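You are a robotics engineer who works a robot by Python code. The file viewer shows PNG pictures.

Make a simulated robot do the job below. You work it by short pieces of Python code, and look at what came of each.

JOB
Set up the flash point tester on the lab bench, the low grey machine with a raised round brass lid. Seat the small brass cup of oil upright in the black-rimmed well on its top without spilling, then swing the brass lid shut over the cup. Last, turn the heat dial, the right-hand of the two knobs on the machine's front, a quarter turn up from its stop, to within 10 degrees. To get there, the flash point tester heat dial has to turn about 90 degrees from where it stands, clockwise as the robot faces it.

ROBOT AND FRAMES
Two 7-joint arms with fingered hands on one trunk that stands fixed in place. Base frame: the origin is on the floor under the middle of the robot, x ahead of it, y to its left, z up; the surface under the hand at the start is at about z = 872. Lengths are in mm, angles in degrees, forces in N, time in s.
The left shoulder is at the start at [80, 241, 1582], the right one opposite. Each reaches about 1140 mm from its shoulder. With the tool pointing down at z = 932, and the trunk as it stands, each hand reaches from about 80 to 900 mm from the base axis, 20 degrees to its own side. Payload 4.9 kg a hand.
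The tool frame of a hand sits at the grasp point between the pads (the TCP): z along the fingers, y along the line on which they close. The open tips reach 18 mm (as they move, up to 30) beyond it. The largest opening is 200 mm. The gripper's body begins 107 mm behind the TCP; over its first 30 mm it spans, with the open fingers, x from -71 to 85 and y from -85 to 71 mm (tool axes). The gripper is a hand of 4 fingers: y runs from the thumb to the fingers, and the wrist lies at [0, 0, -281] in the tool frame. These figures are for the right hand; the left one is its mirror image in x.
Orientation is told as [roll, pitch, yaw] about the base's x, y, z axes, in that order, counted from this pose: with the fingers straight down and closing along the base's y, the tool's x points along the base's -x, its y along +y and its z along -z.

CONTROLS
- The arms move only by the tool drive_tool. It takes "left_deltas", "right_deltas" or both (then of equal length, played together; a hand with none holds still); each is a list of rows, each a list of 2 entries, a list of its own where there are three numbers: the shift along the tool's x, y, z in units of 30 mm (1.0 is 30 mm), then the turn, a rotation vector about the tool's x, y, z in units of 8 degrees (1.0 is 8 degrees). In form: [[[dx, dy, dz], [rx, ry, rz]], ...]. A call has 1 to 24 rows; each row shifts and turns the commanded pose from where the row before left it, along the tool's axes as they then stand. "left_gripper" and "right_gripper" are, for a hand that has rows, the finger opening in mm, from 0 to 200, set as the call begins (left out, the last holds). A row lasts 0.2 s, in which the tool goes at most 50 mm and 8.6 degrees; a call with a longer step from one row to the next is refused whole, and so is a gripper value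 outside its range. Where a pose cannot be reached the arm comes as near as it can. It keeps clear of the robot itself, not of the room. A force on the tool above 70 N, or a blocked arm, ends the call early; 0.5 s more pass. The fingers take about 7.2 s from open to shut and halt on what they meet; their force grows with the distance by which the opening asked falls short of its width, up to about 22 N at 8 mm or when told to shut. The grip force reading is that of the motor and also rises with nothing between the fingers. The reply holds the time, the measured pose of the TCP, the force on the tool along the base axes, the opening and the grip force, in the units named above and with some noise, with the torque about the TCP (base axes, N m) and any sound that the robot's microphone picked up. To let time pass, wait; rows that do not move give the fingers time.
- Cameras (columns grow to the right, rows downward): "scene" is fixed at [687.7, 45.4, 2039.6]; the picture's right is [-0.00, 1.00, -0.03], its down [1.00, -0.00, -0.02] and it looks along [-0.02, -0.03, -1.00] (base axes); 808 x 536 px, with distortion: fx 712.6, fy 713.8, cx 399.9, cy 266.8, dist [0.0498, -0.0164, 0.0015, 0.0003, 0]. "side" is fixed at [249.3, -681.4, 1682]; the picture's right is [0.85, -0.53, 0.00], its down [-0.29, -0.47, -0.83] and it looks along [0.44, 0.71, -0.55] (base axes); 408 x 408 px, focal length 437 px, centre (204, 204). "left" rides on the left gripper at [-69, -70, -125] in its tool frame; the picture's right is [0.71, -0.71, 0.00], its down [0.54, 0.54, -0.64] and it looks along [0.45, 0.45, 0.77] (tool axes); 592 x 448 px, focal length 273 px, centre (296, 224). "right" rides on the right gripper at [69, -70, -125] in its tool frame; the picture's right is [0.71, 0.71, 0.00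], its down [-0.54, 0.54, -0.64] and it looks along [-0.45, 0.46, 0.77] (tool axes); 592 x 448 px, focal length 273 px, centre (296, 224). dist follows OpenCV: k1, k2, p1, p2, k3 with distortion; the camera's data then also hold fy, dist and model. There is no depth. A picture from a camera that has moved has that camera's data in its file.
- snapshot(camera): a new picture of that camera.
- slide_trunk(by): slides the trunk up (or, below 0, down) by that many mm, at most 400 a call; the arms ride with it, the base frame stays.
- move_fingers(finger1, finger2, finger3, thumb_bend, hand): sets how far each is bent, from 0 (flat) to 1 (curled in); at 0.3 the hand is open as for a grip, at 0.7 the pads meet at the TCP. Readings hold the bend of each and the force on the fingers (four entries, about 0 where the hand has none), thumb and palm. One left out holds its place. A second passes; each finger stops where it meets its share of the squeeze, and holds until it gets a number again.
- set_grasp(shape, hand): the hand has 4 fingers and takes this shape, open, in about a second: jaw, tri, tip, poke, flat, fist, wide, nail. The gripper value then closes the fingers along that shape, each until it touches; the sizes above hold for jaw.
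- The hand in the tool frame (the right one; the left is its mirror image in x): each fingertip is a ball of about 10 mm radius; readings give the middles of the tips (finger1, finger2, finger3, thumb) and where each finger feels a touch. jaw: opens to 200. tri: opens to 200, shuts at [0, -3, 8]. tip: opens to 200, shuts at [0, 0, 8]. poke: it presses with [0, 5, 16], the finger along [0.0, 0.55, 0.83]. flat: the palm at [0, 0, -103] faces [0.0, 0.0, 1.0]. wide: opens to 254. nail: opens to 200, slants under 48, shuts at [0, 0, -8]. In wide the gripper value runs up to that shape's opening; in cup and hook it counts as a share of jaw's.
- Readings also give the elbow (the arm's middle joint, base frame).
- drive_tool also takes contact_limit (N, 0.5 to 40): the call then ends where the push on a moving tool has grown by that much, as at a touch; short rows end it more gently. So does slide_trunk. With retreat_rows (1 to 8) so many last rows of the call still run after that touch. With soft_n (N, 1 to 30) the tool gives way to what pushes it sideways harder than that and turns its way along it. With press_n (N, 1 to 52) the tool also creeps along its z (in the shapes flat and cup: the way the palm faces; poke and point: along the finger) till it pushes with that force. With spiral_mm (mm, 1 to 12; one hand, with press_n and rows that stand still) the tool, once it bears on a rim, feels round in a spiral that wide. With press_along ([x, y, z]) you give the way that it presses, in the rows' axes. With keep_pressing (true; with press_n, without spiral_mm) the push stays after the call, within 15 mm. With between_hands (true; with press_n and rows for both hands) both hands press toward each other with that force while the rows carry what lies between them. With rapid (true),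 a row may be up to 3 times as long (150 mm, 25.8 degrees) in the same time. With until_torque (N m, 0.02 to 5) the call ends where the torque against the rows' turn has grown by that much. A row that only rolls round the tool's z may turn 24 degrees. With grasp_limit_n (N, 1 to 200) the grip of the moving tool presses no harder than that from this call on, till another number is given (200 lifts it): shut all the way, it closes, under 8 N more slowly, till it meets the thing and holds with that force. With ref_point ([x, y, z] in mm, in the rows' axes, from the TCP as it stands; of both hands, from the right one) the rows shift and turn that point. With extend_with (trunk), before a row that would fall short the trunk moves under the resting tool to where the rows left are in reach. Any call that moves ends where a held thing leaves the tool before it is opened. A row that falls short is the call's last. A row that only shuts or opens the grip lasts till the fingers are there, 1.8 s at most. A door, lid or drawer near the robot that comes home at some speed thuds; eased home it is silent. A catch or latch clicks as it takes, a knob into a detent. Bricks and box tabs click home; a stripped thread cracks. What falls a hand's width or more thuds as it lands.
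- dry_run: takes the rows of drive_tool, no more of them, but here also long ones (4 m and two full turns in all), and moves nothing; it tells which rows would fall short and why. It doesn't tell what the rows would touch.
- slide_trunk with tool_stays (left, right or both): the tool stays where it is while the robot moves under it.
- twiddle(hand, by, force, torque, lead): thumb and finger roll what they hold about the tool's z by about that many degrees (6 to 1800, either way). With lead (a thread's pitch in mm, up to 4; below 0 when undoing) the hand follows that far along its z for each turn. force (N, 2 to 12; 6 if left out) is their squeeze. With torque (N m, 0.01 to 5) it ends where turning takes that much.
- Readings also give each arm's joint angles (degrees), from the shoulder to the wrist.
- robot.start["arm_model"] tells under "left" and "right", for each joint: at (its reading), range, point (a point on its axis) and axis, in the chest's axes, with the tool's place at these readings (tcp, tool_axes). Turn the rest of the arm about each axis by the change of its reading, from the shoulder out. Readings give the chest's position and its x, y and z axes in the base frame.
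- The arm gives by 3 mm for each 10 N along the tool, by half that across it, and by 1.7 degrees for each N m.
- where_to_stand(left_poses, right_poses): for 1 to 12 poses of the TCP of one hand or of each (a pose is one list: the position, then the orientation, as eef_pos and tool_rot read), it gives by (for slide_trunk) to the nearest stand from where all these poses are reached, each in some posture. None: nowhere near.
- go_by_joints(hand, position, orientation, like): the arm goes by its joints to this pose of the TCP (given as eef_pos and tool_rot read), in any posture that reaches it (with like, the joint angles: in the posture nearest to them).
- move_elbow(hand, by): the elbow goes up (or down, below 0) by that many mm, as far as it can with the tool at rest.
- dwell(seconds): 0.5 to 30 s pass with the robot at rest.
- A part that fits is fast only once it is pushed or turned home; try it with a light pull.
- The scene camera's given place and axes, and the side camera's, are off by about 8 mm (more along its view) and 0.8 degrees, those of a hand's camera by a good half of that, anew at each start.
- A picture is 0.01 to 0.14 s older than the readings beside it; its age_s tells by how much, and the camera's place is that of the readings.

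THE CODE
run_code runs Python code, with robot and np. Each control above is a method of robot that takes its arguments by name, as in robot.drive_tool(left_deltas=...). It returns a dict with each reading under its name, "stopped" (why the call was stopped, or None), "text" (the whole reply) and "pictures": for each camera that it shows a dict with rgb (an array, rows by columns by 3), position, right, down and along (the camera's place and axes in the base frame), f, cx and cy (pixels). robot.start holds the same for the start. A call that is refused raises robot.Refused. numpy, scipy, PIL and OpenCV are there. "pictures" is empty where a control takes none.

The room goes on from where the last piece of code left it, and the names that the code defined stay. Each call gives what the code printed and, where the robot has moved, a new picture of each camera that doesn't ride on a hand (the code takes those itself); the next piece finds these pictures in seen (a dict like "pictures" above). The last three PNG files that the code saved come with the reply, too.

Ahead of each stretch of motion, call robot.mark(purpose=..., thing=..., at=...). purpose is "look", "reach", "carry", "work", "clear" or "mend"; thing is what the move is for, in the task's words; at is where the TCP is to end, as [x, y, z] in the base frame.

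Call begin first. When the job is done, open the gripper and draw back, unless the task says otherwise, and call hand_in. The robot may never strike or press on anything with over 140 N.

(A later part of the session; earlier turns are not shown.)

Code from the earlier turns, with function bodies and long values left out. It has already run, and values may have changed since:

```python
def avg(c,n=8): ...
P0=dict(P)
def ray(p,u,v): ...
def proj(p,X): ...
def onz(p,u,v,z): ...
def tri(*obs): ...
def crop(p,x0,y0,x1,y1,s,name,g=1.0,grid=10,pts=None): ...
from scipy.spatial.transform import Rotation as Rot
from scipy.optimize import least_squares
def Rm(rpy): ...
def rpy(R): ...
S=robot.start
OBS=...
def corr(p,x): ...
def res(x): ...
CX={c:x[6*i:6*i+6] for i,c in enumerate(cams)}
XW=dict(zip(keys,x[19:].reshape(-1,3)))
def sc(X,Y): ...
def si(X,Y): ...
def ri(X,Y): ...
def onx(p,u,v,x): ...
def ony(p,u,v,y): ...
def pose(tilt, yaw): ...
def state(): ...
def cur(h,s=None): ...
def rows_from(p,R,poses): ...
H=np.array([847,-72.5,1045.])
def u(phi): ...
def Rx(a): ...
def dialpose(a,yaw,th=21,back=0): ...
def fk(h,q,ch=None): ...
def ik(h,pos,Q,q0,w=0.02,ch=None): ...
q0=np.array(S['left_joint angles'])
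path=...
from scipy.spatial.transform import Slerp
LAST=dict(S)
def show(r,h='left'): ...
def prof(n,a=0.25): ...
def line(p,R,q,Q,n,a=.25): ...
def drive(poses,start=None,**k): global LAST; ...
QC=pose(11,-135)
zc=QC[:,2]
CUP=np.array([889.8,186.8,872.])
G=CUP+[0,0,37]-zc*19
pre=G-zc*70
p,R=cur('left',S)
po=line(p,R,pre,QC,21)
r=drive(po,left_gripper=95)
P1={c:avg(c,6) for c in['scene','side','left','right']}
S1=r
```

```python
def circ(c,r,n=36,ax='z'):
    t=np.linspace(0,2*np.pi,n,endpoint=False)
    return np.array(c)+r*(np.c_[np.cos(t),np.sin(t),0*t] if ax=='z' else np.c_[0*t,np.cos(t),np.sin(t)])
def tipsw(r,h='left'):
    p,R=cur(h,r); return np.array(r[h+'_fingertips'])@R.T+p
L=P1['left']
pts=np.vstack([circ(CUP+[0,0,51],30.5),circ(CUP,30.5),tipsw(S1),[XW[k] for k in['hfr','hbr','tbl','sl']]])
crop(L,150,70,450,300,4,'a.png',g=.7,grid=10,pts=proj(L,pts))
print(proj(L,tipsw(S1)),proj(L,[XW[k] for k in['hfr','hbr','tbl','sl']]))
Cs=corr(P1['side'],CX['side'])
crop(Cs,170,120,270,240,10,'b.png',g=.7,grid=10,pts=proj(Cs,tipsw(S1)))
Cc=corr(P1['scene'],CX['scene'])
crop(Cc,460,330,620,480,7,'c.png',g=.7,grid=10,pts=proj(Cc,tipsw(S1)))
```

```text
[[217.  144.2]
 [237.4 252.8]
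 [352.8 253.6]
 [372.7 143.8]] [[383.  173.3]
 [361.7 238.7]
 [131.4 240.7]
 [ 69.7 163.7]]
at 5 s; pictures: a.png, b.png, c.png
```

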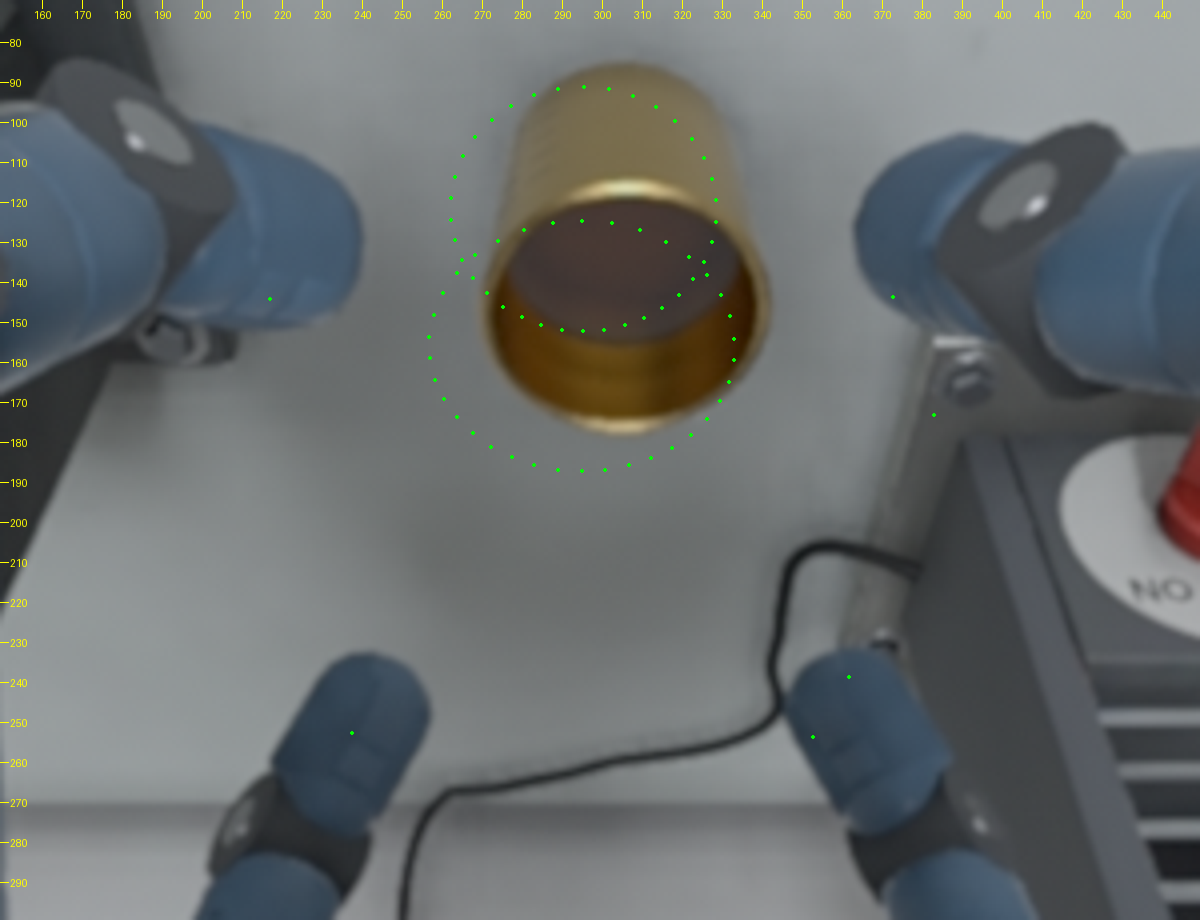

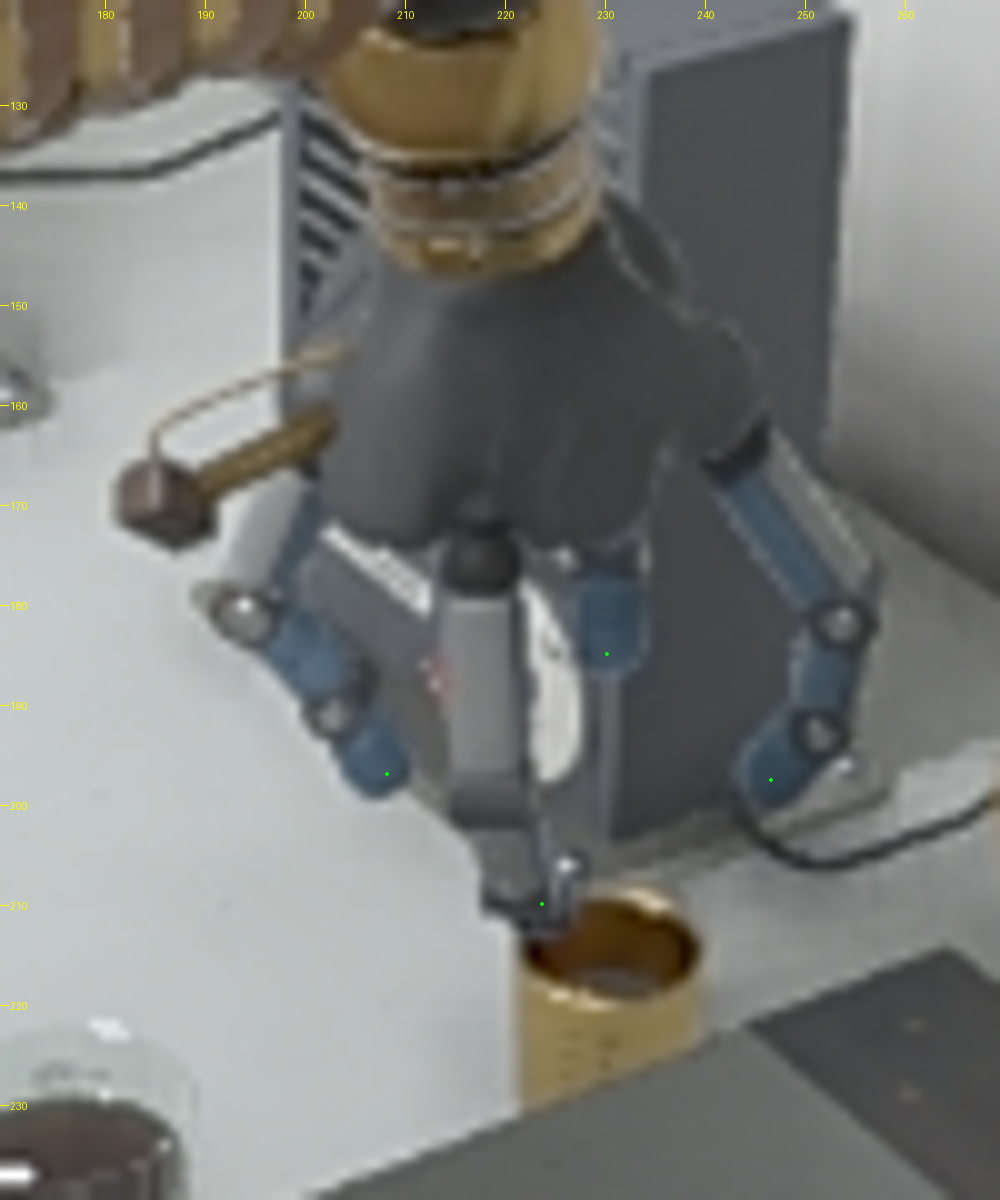

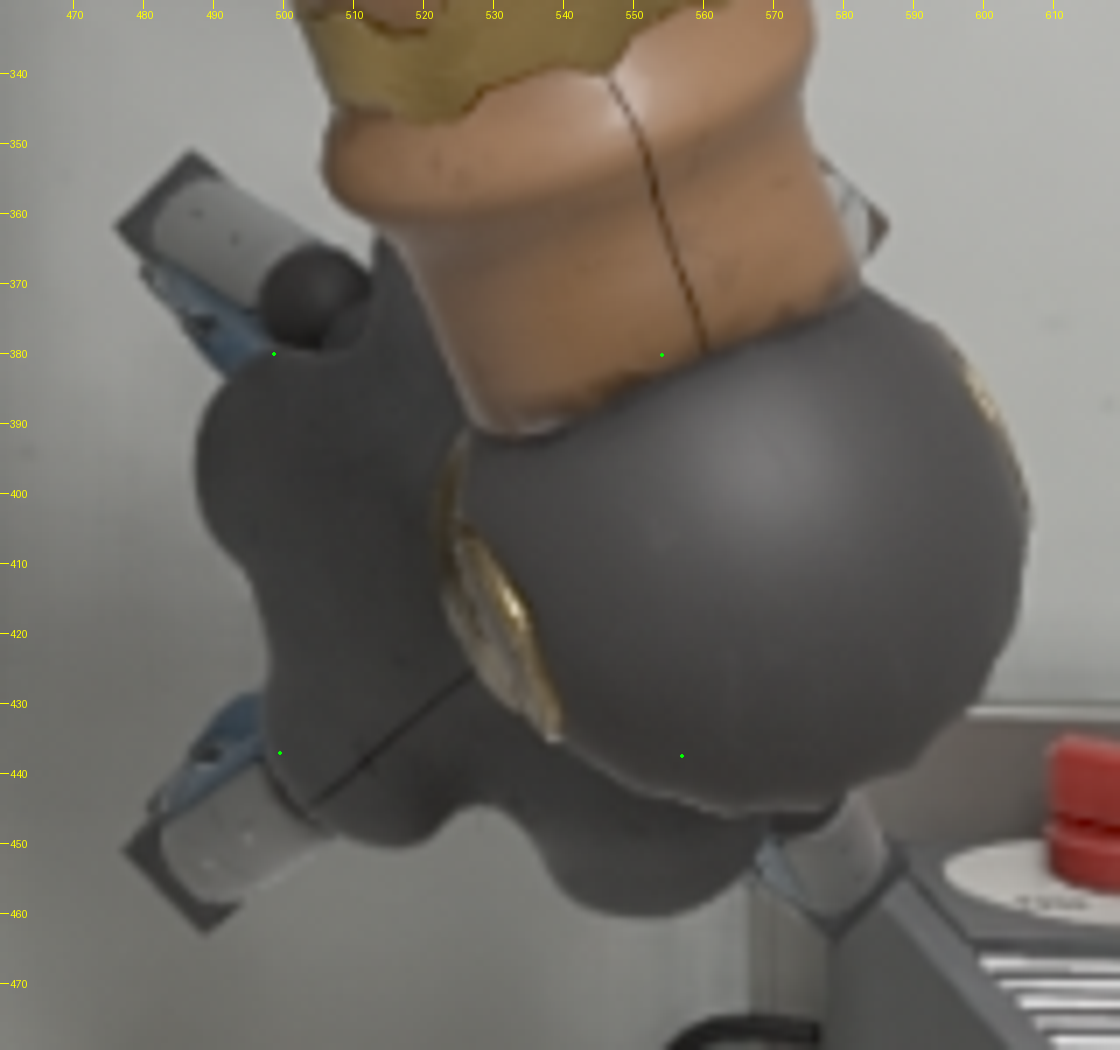

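```python
VIEW={'scene':(P0['scene'],'scene'),'side':(P0['side'],'side'),'right':(P0['right'],'right'),'L0':(P0['left'],'left'),'L1':(P1['left'],'left')}
OBS['hfr']['L1']=(391.5,164.5); OBS['hbr']['L1']=(370.5,231.5)
OBS['bbl']=dict(scene=(446.1,425.1),L1=(191.5,154))
OBS['bfl']=dict(scene=(446.9,254.1),side=(179.5,276.3))
TIP=[('scene',S,'left',3,(522.5,225),2.5),('scene',S,'left',0,(650,354),3),('scene',S,'right',1,(138,330),2.5),('scene',S,'right',2,(19,447),2.5),
('side',S,'left',0,(178,53.5),1),('side',S,'left',1,(114.7,50),1),('side',S,'left',3,(156.3,74.5),1),('side',S,'right',0,(308,199.5),1.2),('side',S,'right',1,(311,148),1.2),
('L0',S,'left',1,(201,283),2),('L0',S,'left',2,(402.5,282),2),('right',S,'right',2,(194,280),2),('right',S,'right',1,(392.5,280),2),
('side',S1,'left',3,(207.1,196),.6),('side',S1,'left',1,(246.6,196.7),.6),('side',S1,'left',2,(230.3,183.3),.6),
('L1',S1,'left',0,(218,127.5),2),('L1',S1,'left',1,(241.5,247),1.2),('L1',S1,'left',2,(361.5,245.5),1.2),('L1',S1,'left',3,(385,126),2)]
cams=['scene','side','right','left']; keys=list(OBS)
X0=np.concatenate([tri(*[(VIEW[c][0],*uv) for c,uv in OBS[k].items()])[0] for k in keys])
RIM=[('L1',(270.7,147.5)),('L1',(341.8,145.75)),('L1',(306.5,114.5)),('L1',(305,177.8)),('side',(221.3,214.2)),('side',(240.1,214.2)),('scene',(501.5,410.5)),('scene',(540.3,410.5))]
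def res(x):
    cx={c:x[6*i:6*i+6] for i,c in enumerate(cams)}; V={v:corr(p,cx[c]) for v,(p,c) in VIEW.items()}
    dz0,dr0,dz1,dr1,rc,zb,zbolt=x[24:31]
    X=dict(zip(keys,x[31:].reshape(-1,3))); r=[]
    for c in cams: r+=list(cx[c]/(np.array([6,6,10,.6,.6,.6])*(0.6 if c in('right','left') else 1)))
    r+=[dz0/3,dr0/3,dz1/3,dr1/3,(zb-872)/3]
    for k in keys:
        for c,uv in OBS[k].items(): r+=list((proj(V[c],X[k])[0]-uv)/(1 if c[0]=='L' else .5))
    for v,st,h,i,uv,s in TIP:
        p,R=cur(h,st); t=np.array(st[h+'_fingertips'][i],float); t[2]=8
        dz,dr=(dz0,dr0) if st is S else (dz1,dr1)
        t[:2]*=1+dr/np.linalg.norm(t[:2]); t[2]-=dz
        r+=list((proj(V[v],p+R@t)[0]-uv)/s)
    T=['tfr','tfl','tbr','tbl','sr','sl']; zt=np.mean([X[k][2] for k in T]); r+=[(X[k][2]-zt)/.7 for k in T]
    r+=[(X[k][2]-zbolt)/1 for k in['bfr','bbr','hfr','hfl','hbr','pbl','bbl','bfl']]
    for v,uv in RIM: r.append((np.linalg.norm(onz(V[v],*uv,X['cup'][2])-X['cup'])-rc)/(.6 if v[0]=='L' else 1.2))
    r.append((np.linalg.norm((onz(V['L1'],305.75,85,zb)-X['cup'])[:2])-rc)/1)
    return np.array(r)
sol=least_squares(res,np.r_[np.zeros(28),29,872,883,X0]); x=sol.x
sd=np.sqrt(np.diag(np.linalg.inv(sol.jac.T@sol.jac)))
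print(sol.cost,len(sol.fun)-len(x)); print(x[:24].reshape(4,6).round(2).tolist(),x[24:31])
CX={c:x[6*i:6*i+6] for i,c in enumerate(cams)}; C={c:corr(P0[c],CX[c]) for c in cams}
XW=dict(zip(keys,x[31:].reshape(-1,3)))
for k,s in zip(keys,sd[31:].reshape(-1,3)): print(k,XW[k].round(1),s.round(1))
L=corr(P1['left'],CX['left']); rc,zb=x[28:30]
crop(L,150,70,450,300,4,'a.png',g=.7,grid=10,pts=proj(L,np.vstack([circ(XW['cup'],rc),circ([*XW['cup'][:2],zb],rc),tipsw(S1),[XW[k] for k in['hfr','hbr','bbl']]])))
print('wall',onz(L,300,270,872))
```

```text
28.716849481843067 109
[[-5.33, -1.91, 11.84, -0.62, -0.12, -0.27], [-0.63, 3.13, 2.27, -0.32, 0.39, 0.1], [-0.9, 4.94, -3.28, -0.39, 0.55, 0.18], [-3.01, 6.28, 3.34, 0.06, -0.4, 0.42]] [  0.8   1.2   0.1   1.9  29.5 868.8 873.6]
tfr [ 660.  -209.5  978.6] [1.1 1.  2. ]
tfl [660.6  70.6 978.1] [1. 1. 2.]
tbr [ 919.5 -210.8  978.5] [1.3 1.  2. ]
tbl [920.3  70.6 978.5] [1.2 1.  2. ]
sr [ 847.9 -210.2  979. ] [1.2 1.  2. ]
sl [849.3  70.3 978.6] [1.1 0.9 2. ]
btn [ 779.3 -170.5  992.9] [1.1 0.9 2.2]
bfr [ 651.3 -217.1  873.5] [1.3 1.1 2.2]
bbr [ 927.3 -218.4  873.6] [1.9 1.4 2.3]
htop [ 833.2  -70.6 1231.8] [0.9 0.9 1.8]
ring [778.8 -70.2 993.2] [1.1 0.9 2.2]
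cup [893.6 191.7 916.2] [1.1 0.7 1.9]
hfr [943.5 284.2 873.3] [1.5 1.2 2.2]
hfl [943.4 499.3 873.4] [1.7 1.8 2.3]
hbr [1058.4  284.5  873.6] [1.7 1.3 2.2]
pbl [ 936.  -333.5  874. ] [1.6 1.3 2.2]
bbl [927.   77.8 874.2] [1.4 1.  2.2]
bfl [651.6  78.2 873.2] [1.2 1.2 2.2]
wall [1167.4  188.8  872. ]
at 5 s; pictures: a.png
```

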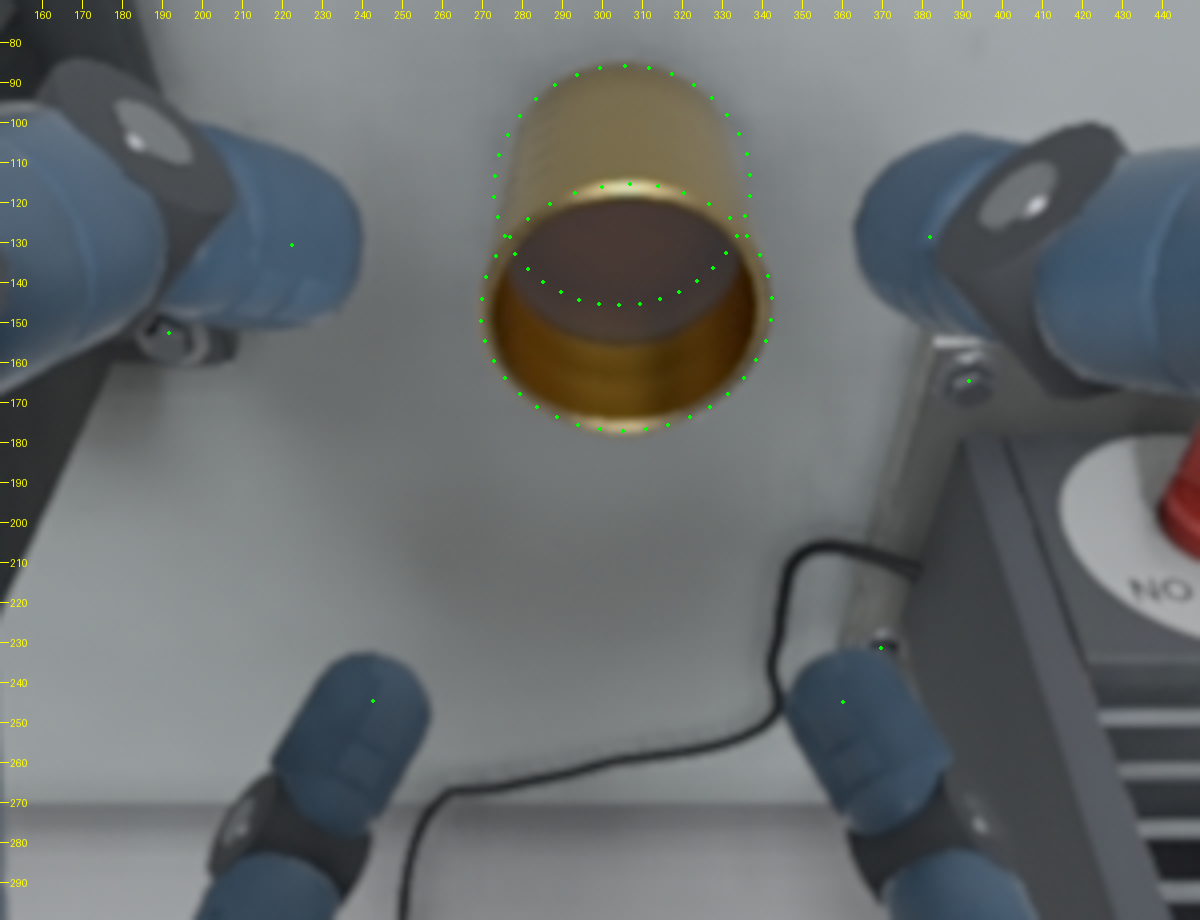

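```python
p1,R1=cur('left',S1); Cc=corr(P1['scene'],CX['scene']); Cs=corr(P1['side'],CX['side'])
def ontool(c,uu,vv,z,p=p1,R=R1):
    o,d=ray(c,uu,vv); t=(z-(o-p)@R[:,2])/(d@R[:,2]); X=o+d*t-p
    F=Rot.from_euler('y',-11,degrees=True).as_matrix(); return F.T@X
for X,Y in[(640,917),(580,900),(530,835),(480,803),(440,822),(390,847),(320,820),(270,700),(195,470),(700,903),(750,860)]:
    a=ontool(Cc,X/7+459.5,Y/7+329.5,-115); print((X,Y),a,np.hypot(*a[:2]).round(1),np.degrees(np.arctan2(a[1],a[0])).round())
# finger joints from the side view: finger2 lies in the tool's y-z plane
def inplane(c,uu,vv,off):
    o,d=ray(c,uu,vv); t=(off-(o-p1)@R1[:,0])/(d@R1[:,0]); return R1.T@(o+d*t-p1)
for n,(X,Y,off) in dict(base=(735,450,0),pip=(845,623,-10),dip=(820,735,-9),tip=(770,775,0),tpip=(243,615,-10),tdip=(330,715,-9)).items(): print(n,inplane(Cs,X/10+169.5,Y/10+119.5,off))
_res=res
def res2(x):
    r=_res(x); r[28]=0; r[-1]=0; return np.r_[r,(x[29]-865)/10]
s2=least_squares(res2,x); print(s2.x[24:31],dict(zip(keys,s2.x[31:].reshape(-1,3).round(1).tolist())))
```

```text
(640, 917) [ 66.6  13.5 114.9] 68.0 11.0
(580, 900) [ 63.9   3.  114.9] 64.0 3.0
(530, 835) [ 52.8  -5.5 115. ] 53.1 -6.0
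(480, 803) [ 47.5 -14.3 115. ] 49.6 -17.0
(440, 822) [ 50.9 -21.5 115. ] 55.2 -23.0
(390, 847) [ 55.3 -30.5 115. ] 63.2 -29.0
(320, 820) [ 50.9 -42.9 115. ] 66.6 -40.0
(270, 700) [ 30.1 -51.5 115.1] 59.6 -60.0
(195, 470) [-10.4 -64.3 115.1] 65.2 -99.0
(700, 903) [ 64.   24.2 114.9] 68.4 21.0
(750, 860) [ 56.4  33.4 114.9] 65.6 31.0
base [  -0.    58.9 -104.6]
pip [-10.   85.6 -53.2]
dip [ -9.   74.9 -12.5]
tip [-0.  57.2  9.8]
tpip [-10.  -86.7 -55.9]
tdip [ -9.  -67.5 -18.6]
[ -0.1   1.2  -1.1   2.   29.6 865.  871.8] {'tfr': [660.2, -209.6, 977.1], 'tfl': [660.8, 70.6, 976.6], 'tbr': [919.9, -211.1, 977.1], 'tbl': [920.8, 70.6, 977.0], 'sr': [848.2, -210.4, 977.5], 'sl': [849.7, 70.3, 977.1], 'btn': [779.6, -170.6, 991.5], 'bfr': [651.5, -217.3, 871.7], 'bbr': [927.9, -218.7, 871.8], 'htop': [833.4, -70.7, 1230.7], 'ring': [779.1, -70.3, 991.7], 'cup': [894.3, 191.9, 914.0], 'hfr': [944.2, 284.5, 871.5], 'hfl': [944.1, 499.8, 871.5], 'hbr': [1059.2, 284.8, 871.8], 'pbl': [936.5, -333.9, 872.3], 'bbl': [927.5, 77.7, 872.4], 'bfl': [651.8, 78.3, 871.4]}
at 5 s; pictures: none, as the robot has not moved
```

```python
x=(x+s2.x)/2
CX={c:x[6*i:6*i+6] for i,c in enumerate(cams)}; C={c:corr(P0[c],CX[c]) for c in cams}; XW=dict(zip(keys,x[31:].reshape(-1,3)))
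QC=pose(12,-135); zc=QC[:,2]
G=np.array([894,191.8,901.5])-8*zc
p,R=cur('left',LAST)
po=line(p,R,G,QC,8,.35)
dr=robot.dry_run(left_deltas=rows_from(p,R,po))['text']; print(dr, ik('left',G,QC,np.array(LAST['left_joint angles'])))
if dr.startswith('every'):
    robot.mark(purpose='reach',thing='brass cup of oil',at=list(map(float,G)))
    r=drive(po,left_gripper=80); show(r); print(G)
    P2={c:avg(c,6) for c in['side','left','right']}; S2=r
    L=corr(P2['left'],CX['left'])
    crop(L,150,70,450,300,4,'a.png',g=.7,grid=10,pts=proj(L,np.vstack([circ(XW['cup'],29.5),circ([*XW['cup'][:2],863],26),tipsw(S2),[XW[k] for k in['hfr','hbr','bbl']]])))
    Cs=corr(P2['side'],CX['side'])
    crop(Cs,180,160,280,250,10,'b.png',g=.7,grid=10,pts=proj(Cs,tipsw(S2)))
```

```text
every row is in reach
left fingertips at the last pose, as now bent (base frame): [[853.0, 152.0, 894.0], [932.0, 151.0, 911.0], [932.0, 232.0, 911.0], [853.0, 232.0, 894.0]] (array([-18.4,  57.4,  72.9,  28.3, -57. , -57.3, -56.7]), np.float64(0.021534927758037285))
stopped None
t 8.0
left_eef_pos [889.8, 191.2, 910.1]
left_tool_rot [8.4, 8.3, -134.5]
left_ft_force [0.5, 0.7, 0.0]
left_wrist_torque [-0.01, 0.01, 0.02]
left_finger_gap 79.3
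left_grasp_force 0.1
left_bend [0.54, 0.54, 0.54, 0.54]
left_finger forces [0.0, 0.0, 0.2, 0.0, 0.0, 0.0]
left_fingertips [[-50.4, -0.1, 7.7], [-0.3, 49.5, 7.7], [49.7, 0.3, 7.4], [0.2, -50.0, 8.0]]
left_joint angles [-22.0, 56.0, 72.7, 35.0, -53.3, -59.7, -59.9]
left_elbow [443.2, 136.9, 1342.7]
chest position [8.7, 0.3, 1581.2]
+ left joints allow a turn about the tool's z of [120.0, -230.0]
[892.3 191.8 909.3]
at 8 s; pictures: scene, side, a.png, b.png
```

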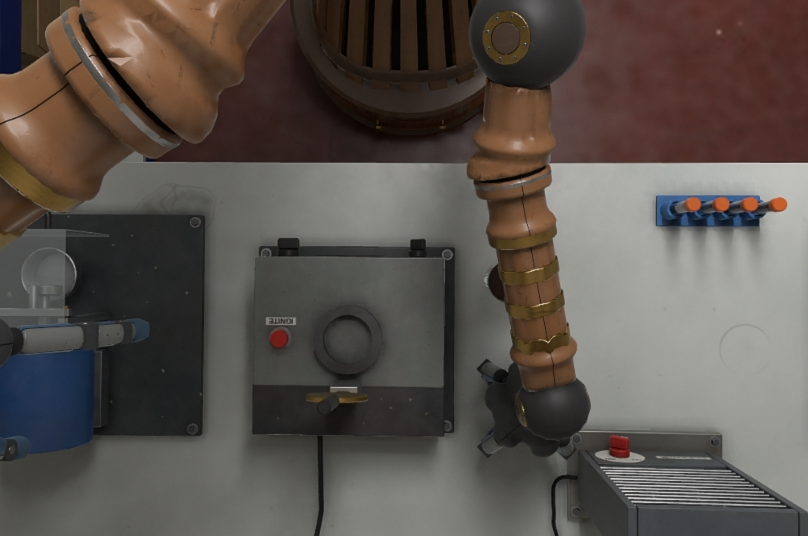

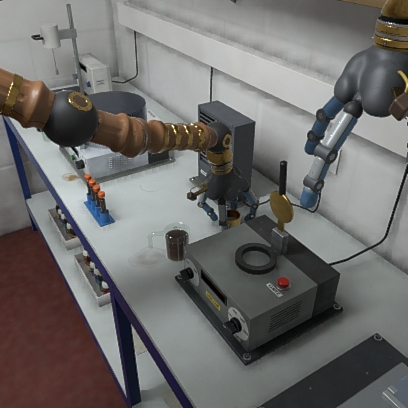

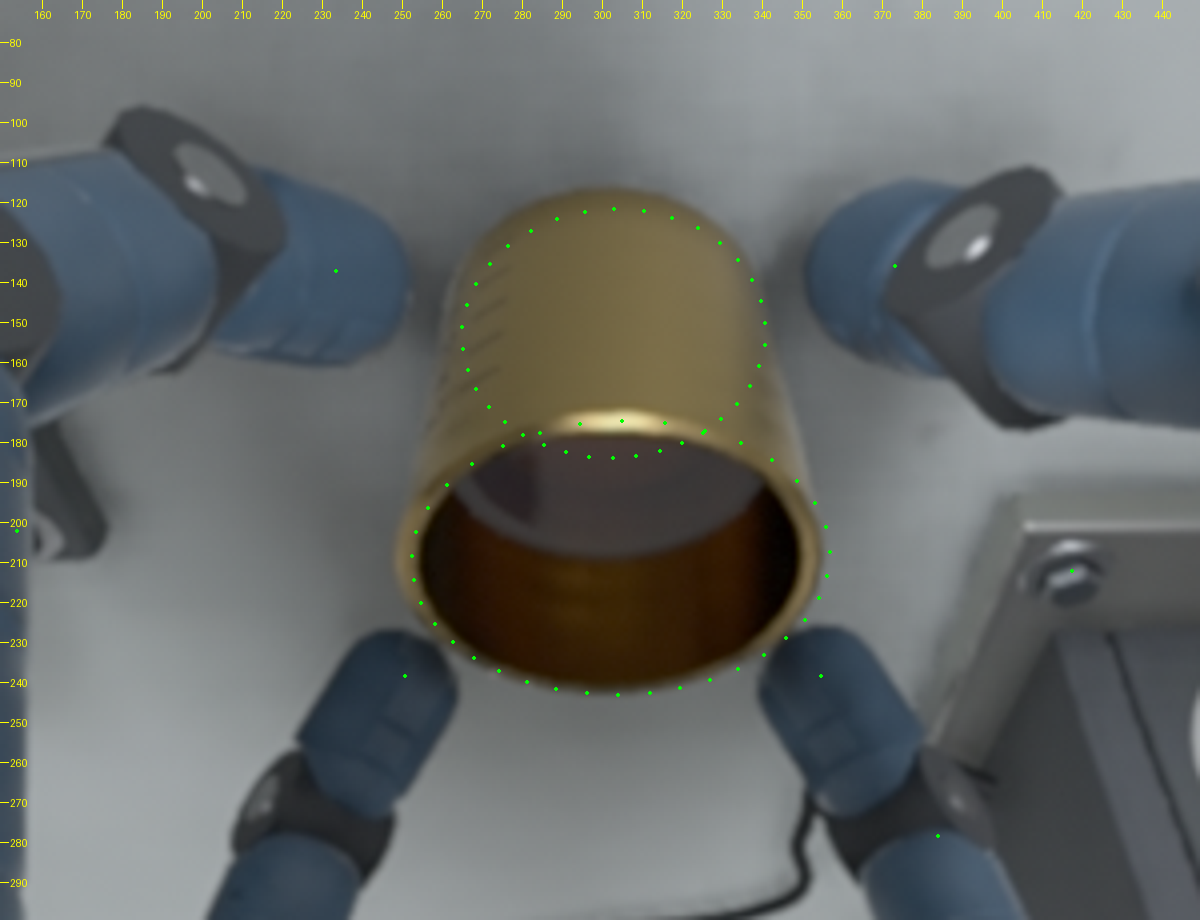

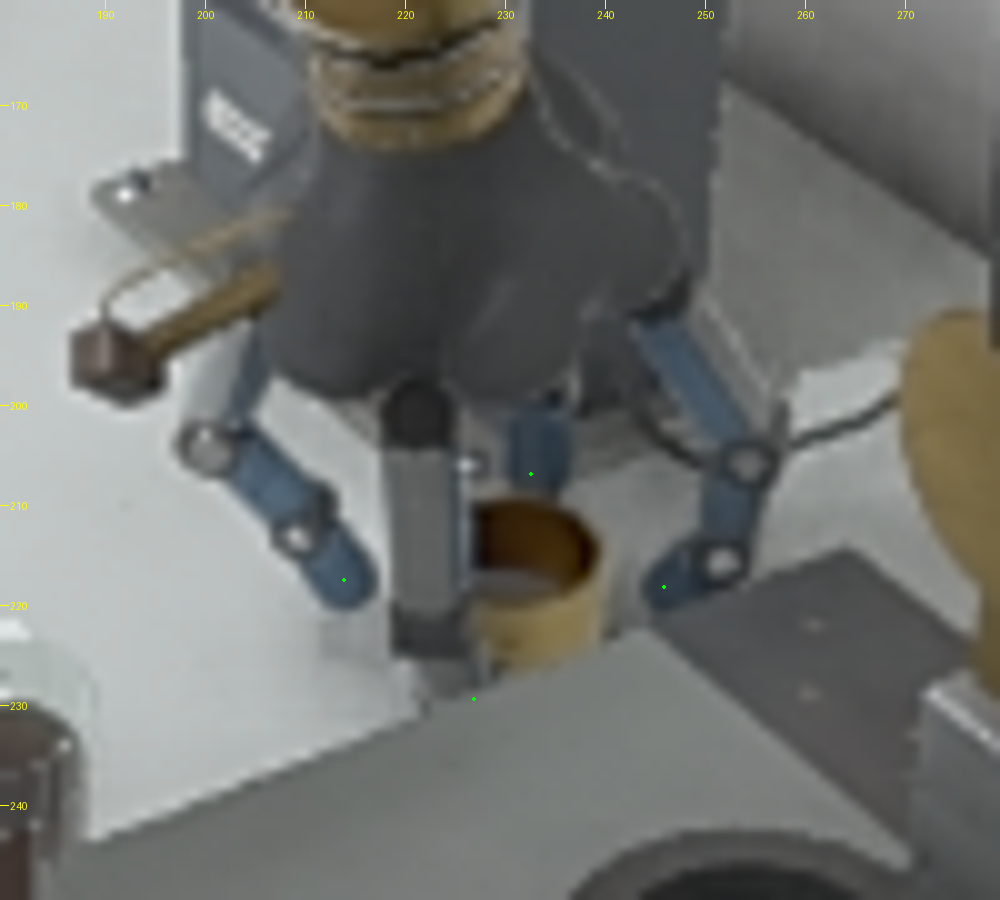

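```python
Z=[[0,0,0],[0,0,0]]
r=robot.drive_tool(left_deltas=[Z]*3,left_gripper=45,grasp_limit_n=12); LAST=r; show(r)
P3={c:avg(c,4) for c in['left']}; S3=r
L=corr(P3['left'],CX['left'])
crop(L,150,70,450,300,4,'a.png',g=.7,grid=10,pts=proj(L,np.vstack([circ(XW['cup'],29.5),tipsw(S3)])))
```

```text
stopped None
t 9.4
left_eef_pos [891.5, 192.7, 909.4]
left_tool_rot [8.3, 8.3, -134.5]
left_ft_force [-0.4, -0.2, -0.8]
left_wrist_torque [0.01, -0.03, -0.03]
left_finger_gap 56.3
left_grasp_force 12.2
left_bend [0.59, 0.59, 0.6, 0.59]
left_finger forces [9.2, 10.0, 9.2, 0.0, 9.3, 0.0]
left_fingertips [[-36.7, -0.4, 7.0], [-1.1, 36.9, 7.5], [37.2, 0.1, 7.2], [0.4, -35.5, 7.8]]
left_joint angles [-21.8, 56.0, 72.7, 34.8, -53.4, -59.7, -59.7]
left_elbow [444.6, 137.1, 1343.3]
chest position [8.9, 0.3, 1581.2]
+ left_mean force [-0.1, -0.16, 0.32]
+ left_touch [[-30.5, 0.8, 7.7], [1.1, 29.5, 5.9], [29.7, -1.4, 5.9], [-2.7, -29.3, 7.7]]
+ right_mean force [0.07, 0.14, -0.04]
+ left joints allow a turn about the tool's z of [120.0, -230.0]
at 9 s; pictures: scene, side, a.png
```

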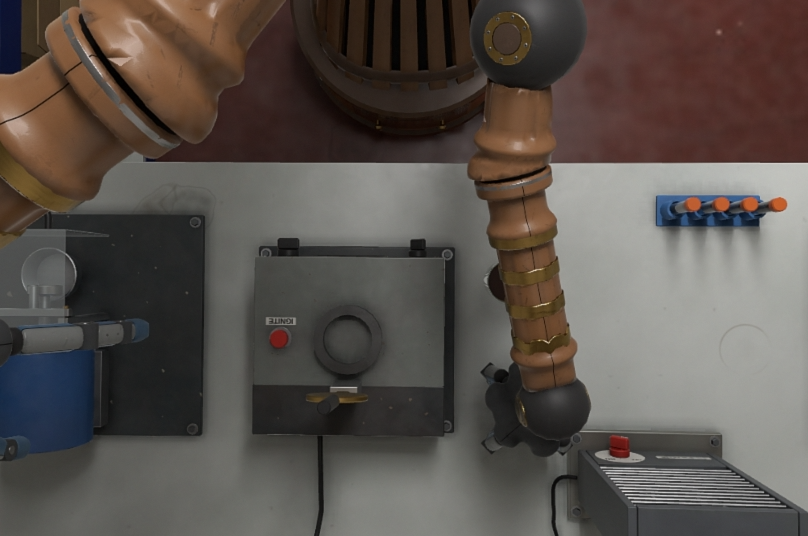

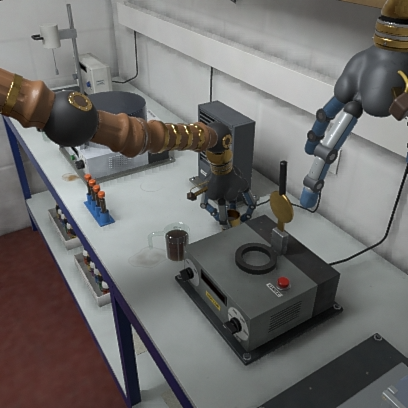

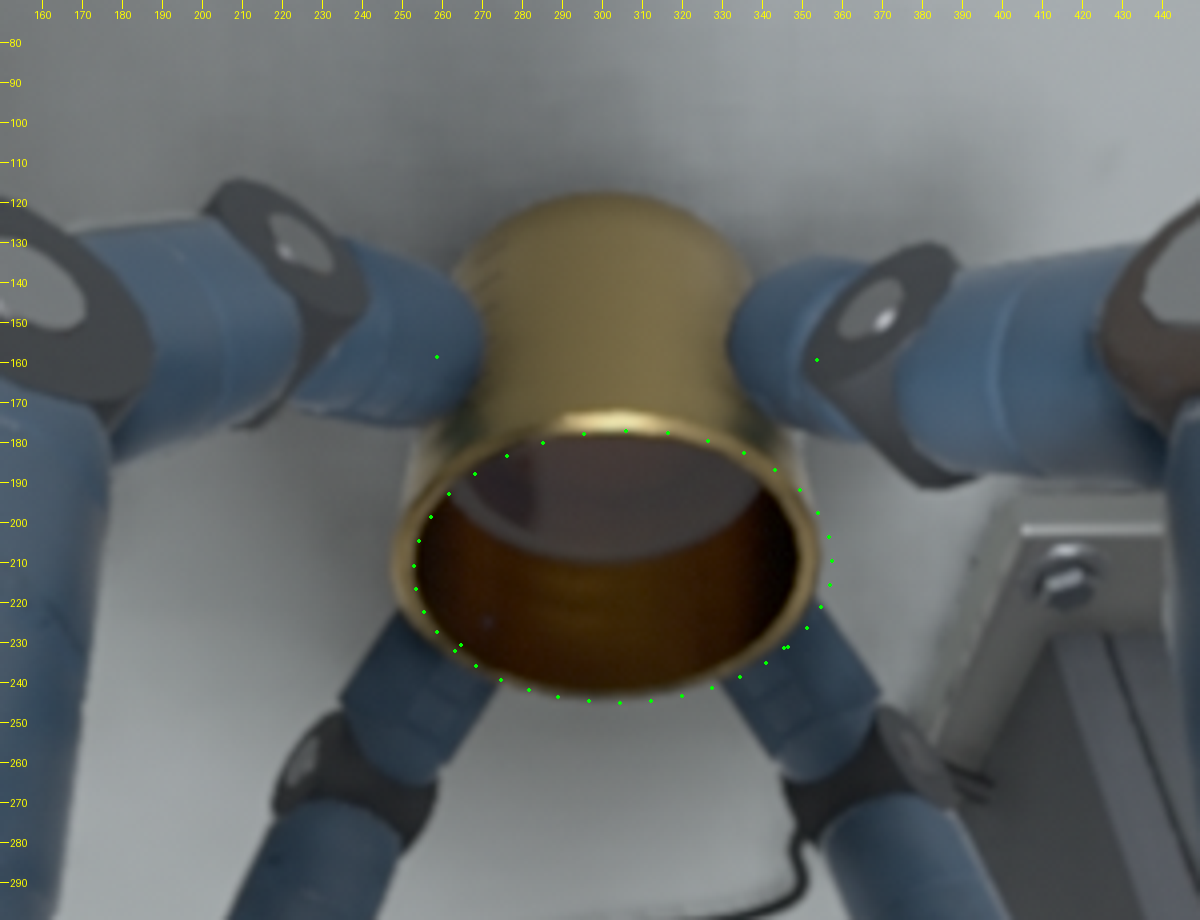

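```python
from scipy.interpolate import CubicSpline, PchipInterpolator
def spl(W,n,a=.25):
    W=np.array(W,float); d=np.r_[0,np.cumsum(np.linalg.norm(np.diff(W,axis=0),axis=1))]
    f=CubicSpline(d,W,bc_type='natural'); t=np.linspace(0,d[-1],1000); X=f(t); s=np.r_[0,np.cumsum(np.linalg.norm(np.diff(X,axis=0),axis=1))]
    return f(np.interp(prof(n,a)*s[-1],s,t))
p,R=cur('left',LAST)
W=spl([p,(888,192,970),(860,180,1030),(795,120,1062),(757,30,1064),(757,-40,1060),(773,-70,1052)],24)
print(W)
po=[(w,R) for w in W]
dr=robot.dry_run(left_deltas=rows_from(p,R,po))['text']; print(dr)
if dr.startswith('every'):
    robot.mark(purpose='carry',thing='brass cup of oil',at=[777.,-70.,1024.])
    r=drive(po); show(r)
    P4={c:avg(c,6) for c in['scene','side','left','right']}; S4=r
    ringpts=np.vstack([circ(XW['ring'],35.6),circ(XW['ring'],50.6)])
    L=corr(P4['left'],CX['left']); crop(L,150,50,450,330,4,'a.png',g=.6,grid=10,pts=proj(L,ringpts))
    Cs=corr(P4['side'],CX['side']); crop(Cs,205,155,315,285,9,'b.png',g=.7,grid=10,pts=proj(Cs,ringpts))
    Cr=corr(P4['right'],CX['right']); crop(Cr,325,145,445,275,9,'c.png',g=.7,grid=10,pts=proj(Cr,ringpts))
```

```text
[[ 891.5  192.7  912.2]
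 [ 891.6  192.8  920.6]
 [ 891.5  192.8  933.9]
 [ 890.7  192.6  951.2]
 [ 887.8  191.9  971.1]
 [ 881.9  190.2  991.9]
 [ 873.   186.8 1011.5]
 [ 861.1  180.6 1028.8]
 [ 846.6  171.  1042. ]
 [ 831.1  158.6 1051.1]
 [ 815.8  144.2 1057.1]
 [ 801.3  128.1 1060.8]
 [ 788.5  110.6 1063. ]
 [ 777.6   91.6 1064.1]
 [ 768.9   71.6 1064.4]
 [ 762.    50.8 1064.3]
 [ 756.9   29.5 1064. ]
 [ 753.4    7.9 1063.8]
 [ 752.4  -13.7 1063. ]
 [ 755.1  -33.6 1061.1]
 [ 761.   -49.5 1057.9]
 [ 767.3  -60.8 1054.8]
 [ 771.5  -67.7 1052.7]
 [ 773.   -70.  1052. ]]
every row is in reach
left fingertips at the last pose, as now bent (base frame): [[747.0, -97.0, 1040.0], [798.0, -97.0, 1051.0], [798.0, -44.0, 1051.0], [748.0, -45.0, 1039.0]]
stopped None
t 15.3
left_eef_pos [771.4, -69.7, 1051.6]
left_tool_rot [8.3, 8.4, -134.4]
left_ft_force [-0.6, 0.4, -3.5]
left_wrist_torque [0.01, -0.03, 0.01]
left_finger_gap 57.3
left_grasp_force 12.2
left_bend [0.59, 0.59, 0.6, 0.59]
left_finger forces [10.1, 10.2, 9.2, 0.1, 10.5, 0.0]
left_fingertips [[-36.7, -0.4, 7.0], [-1.1, 36.9, 7.5], [36.0, -0.1, 7.2], [-0.5, -36.6, 6.5]]
left_joint angles [-62.7, 59.2, 80.1, 72.3, -56.3, -77.2, -52.4]
left_elbow [293.4, -86.8, 1361.2]
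chest position [8.8, -2.1, 1581.0]
+ left_touch [[-30.2, 1.3, 7.7], [1.6, 30.5, 7.1], [29.6, -0.2, 5.3], [-2.1, -29.6, 7.7]]
+ left joints allow a turn about the tool's z of [130.0, -230.0]
at 15 s; pictures: scene, side, a.png, b.png, c.png
```

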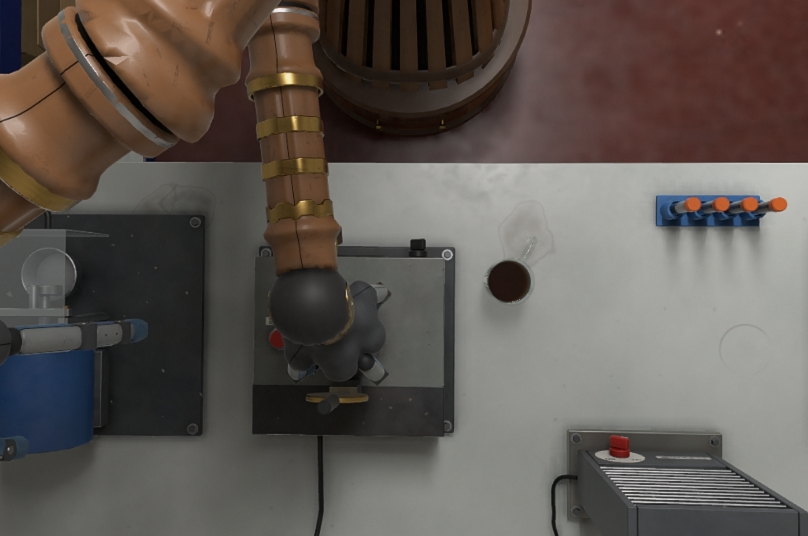

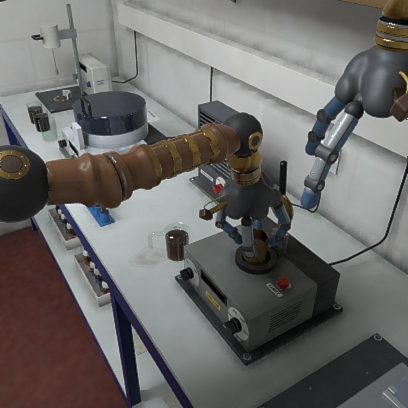

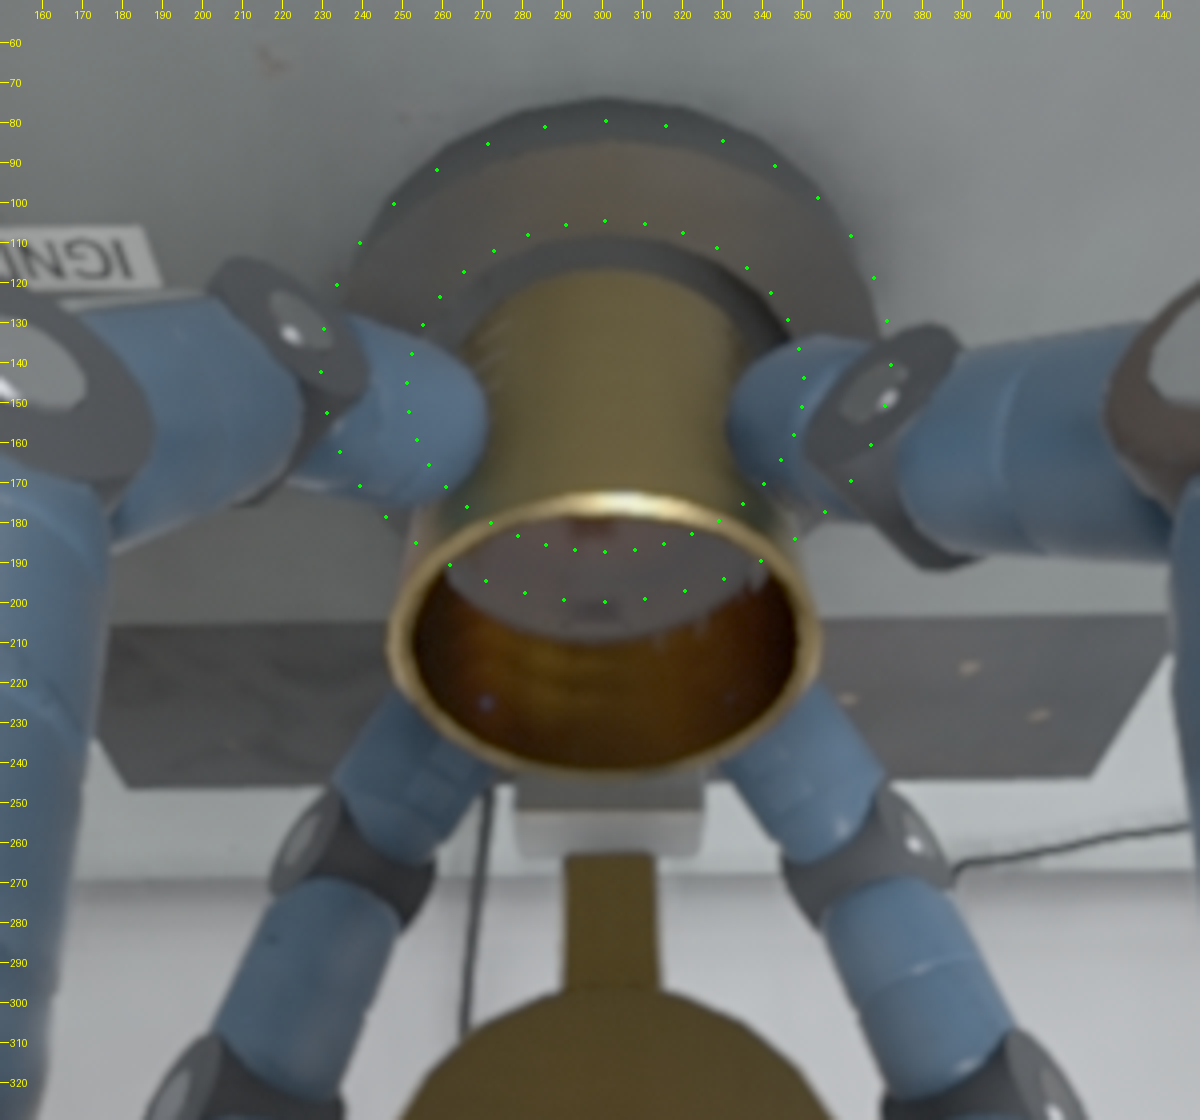

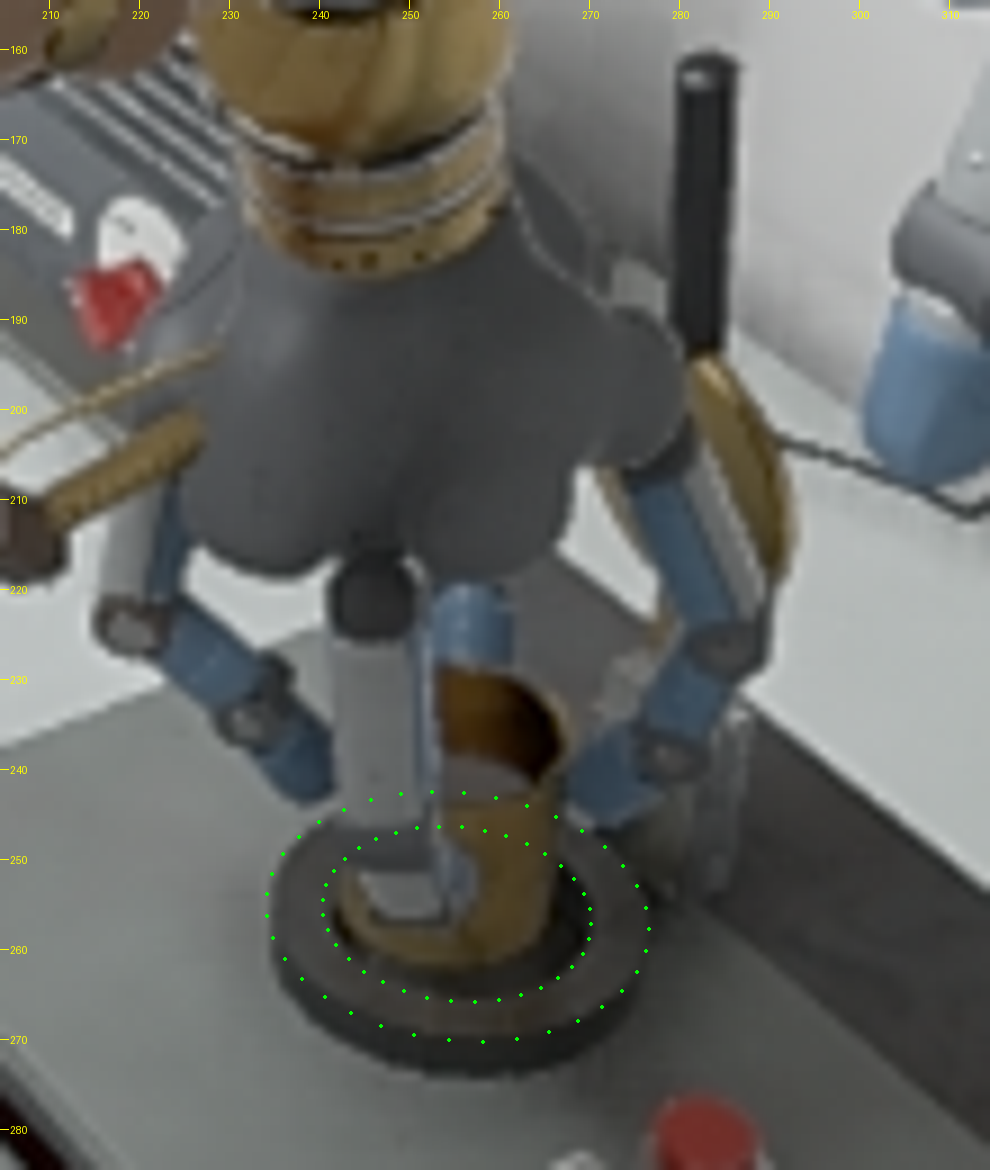

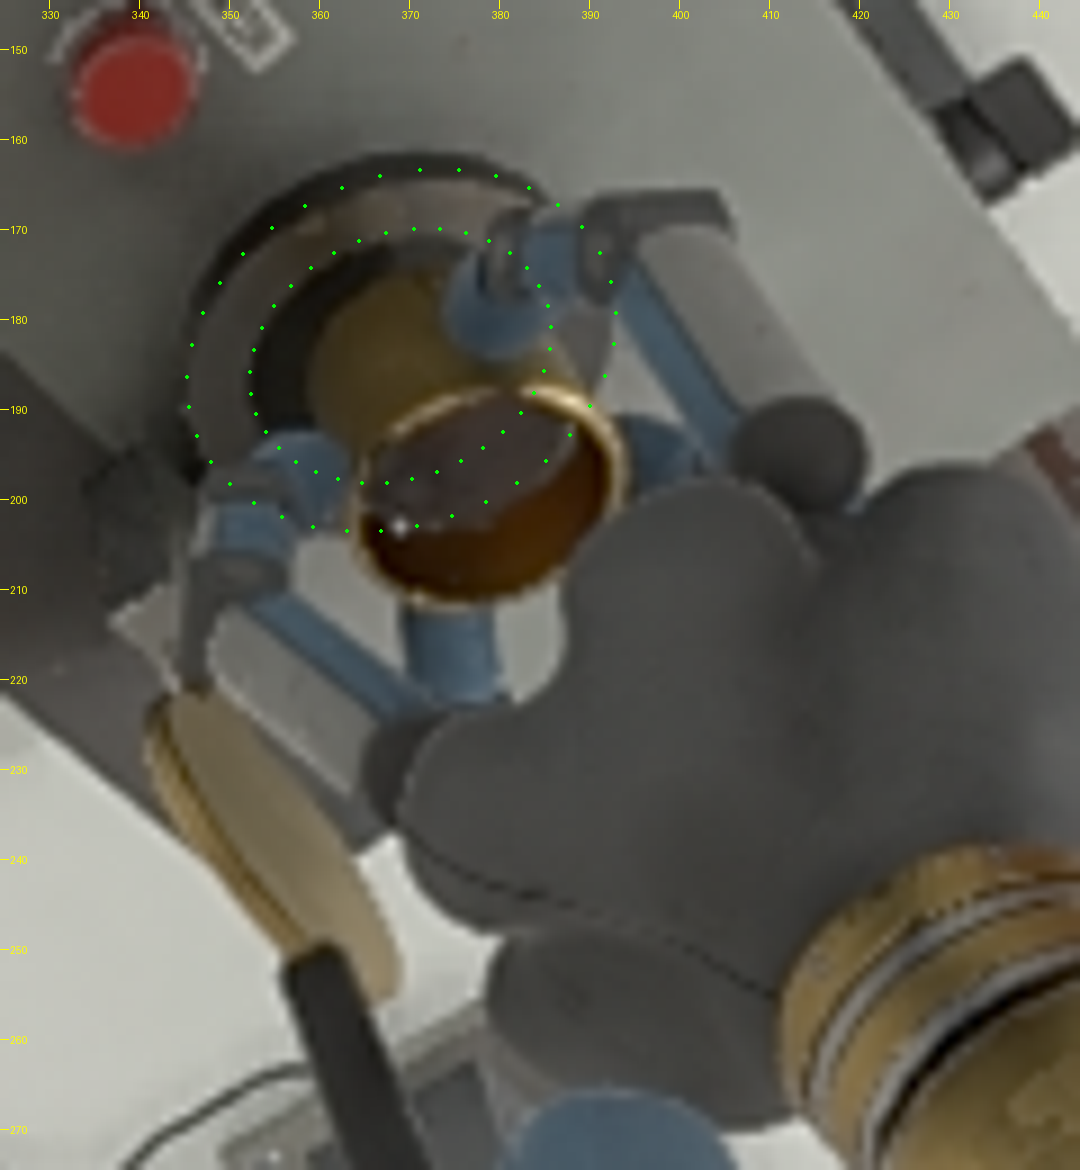

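```python
print('rim tri',tri((Cr,378.8,199.7),(Cs,254.7,235.5)),'ring',XW['ring'], tri((Cr,368.9,183.9),(Cs,255.5,255.5)))
def fitc(cam,uvs,rs,x0):
    return least_squares(lambda c:[np.linalg.norm(onz(cam,*uv,c[2])-c)-r_ for uv,r_ in zip(uvs,rs)],x0)
a=fitc(L,[(246.5,209.5),(354.8,208.3),(302.5,172.6),(300.7,243.7)],[29.8]*4,[773,-70,1058]); print('rim L',a.x,a.fun)
b=fitc(L,[(300.7,108.5),(300.7,85),(235.7,124.5),(369,129.5),(346,134)],[35.5,50.5,50.5,50.5,35.5],[779,-70,992]); print('ring L',b.x,b.fun)
print('tips centre',tipsw(S4).mean(0))
print(proj(L,[XW['tbl'],XW['tbr']]),(1092/4+149.5,776/4+49.5),(127/4+149.5,789/4+49.5))
print([robot.snapshot(camera='left')['pictures']['left']['position'] for i in range(4)])
```

```text
rim tri (array([ 771.5,  -71.1, 1057.4]), [np.float64(0.3), np.float64(0.3)]) ring [779.  -70.3 992.4] (array([777. , -73.9, 996.5]), [np.float64(0.5), np.float64(0.5)])
rim L [ 771.7  -71.3 1057.4] [ 0.  0. -0. -0.]
ring L [783.  -70.1 989.8] [ 0.1 -0.1 -0.   0.1 -0.1]
tips centre [ 772.4  -70.1 1044.6]
[[421.7 243.3]
 [179.8 245.3]] (422.5, 243.5) (181.25, 246.75)
[array([ 649.3,  -69.8, 1153.7]), array([ 649.3,  -69.8, 1153.7]), array([ 649.3,  -69.8, 1153.7]), array([ 649.3,  -69.8, 1153.7])]
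at 15 s; pictures: none, as the robot has not moved
```

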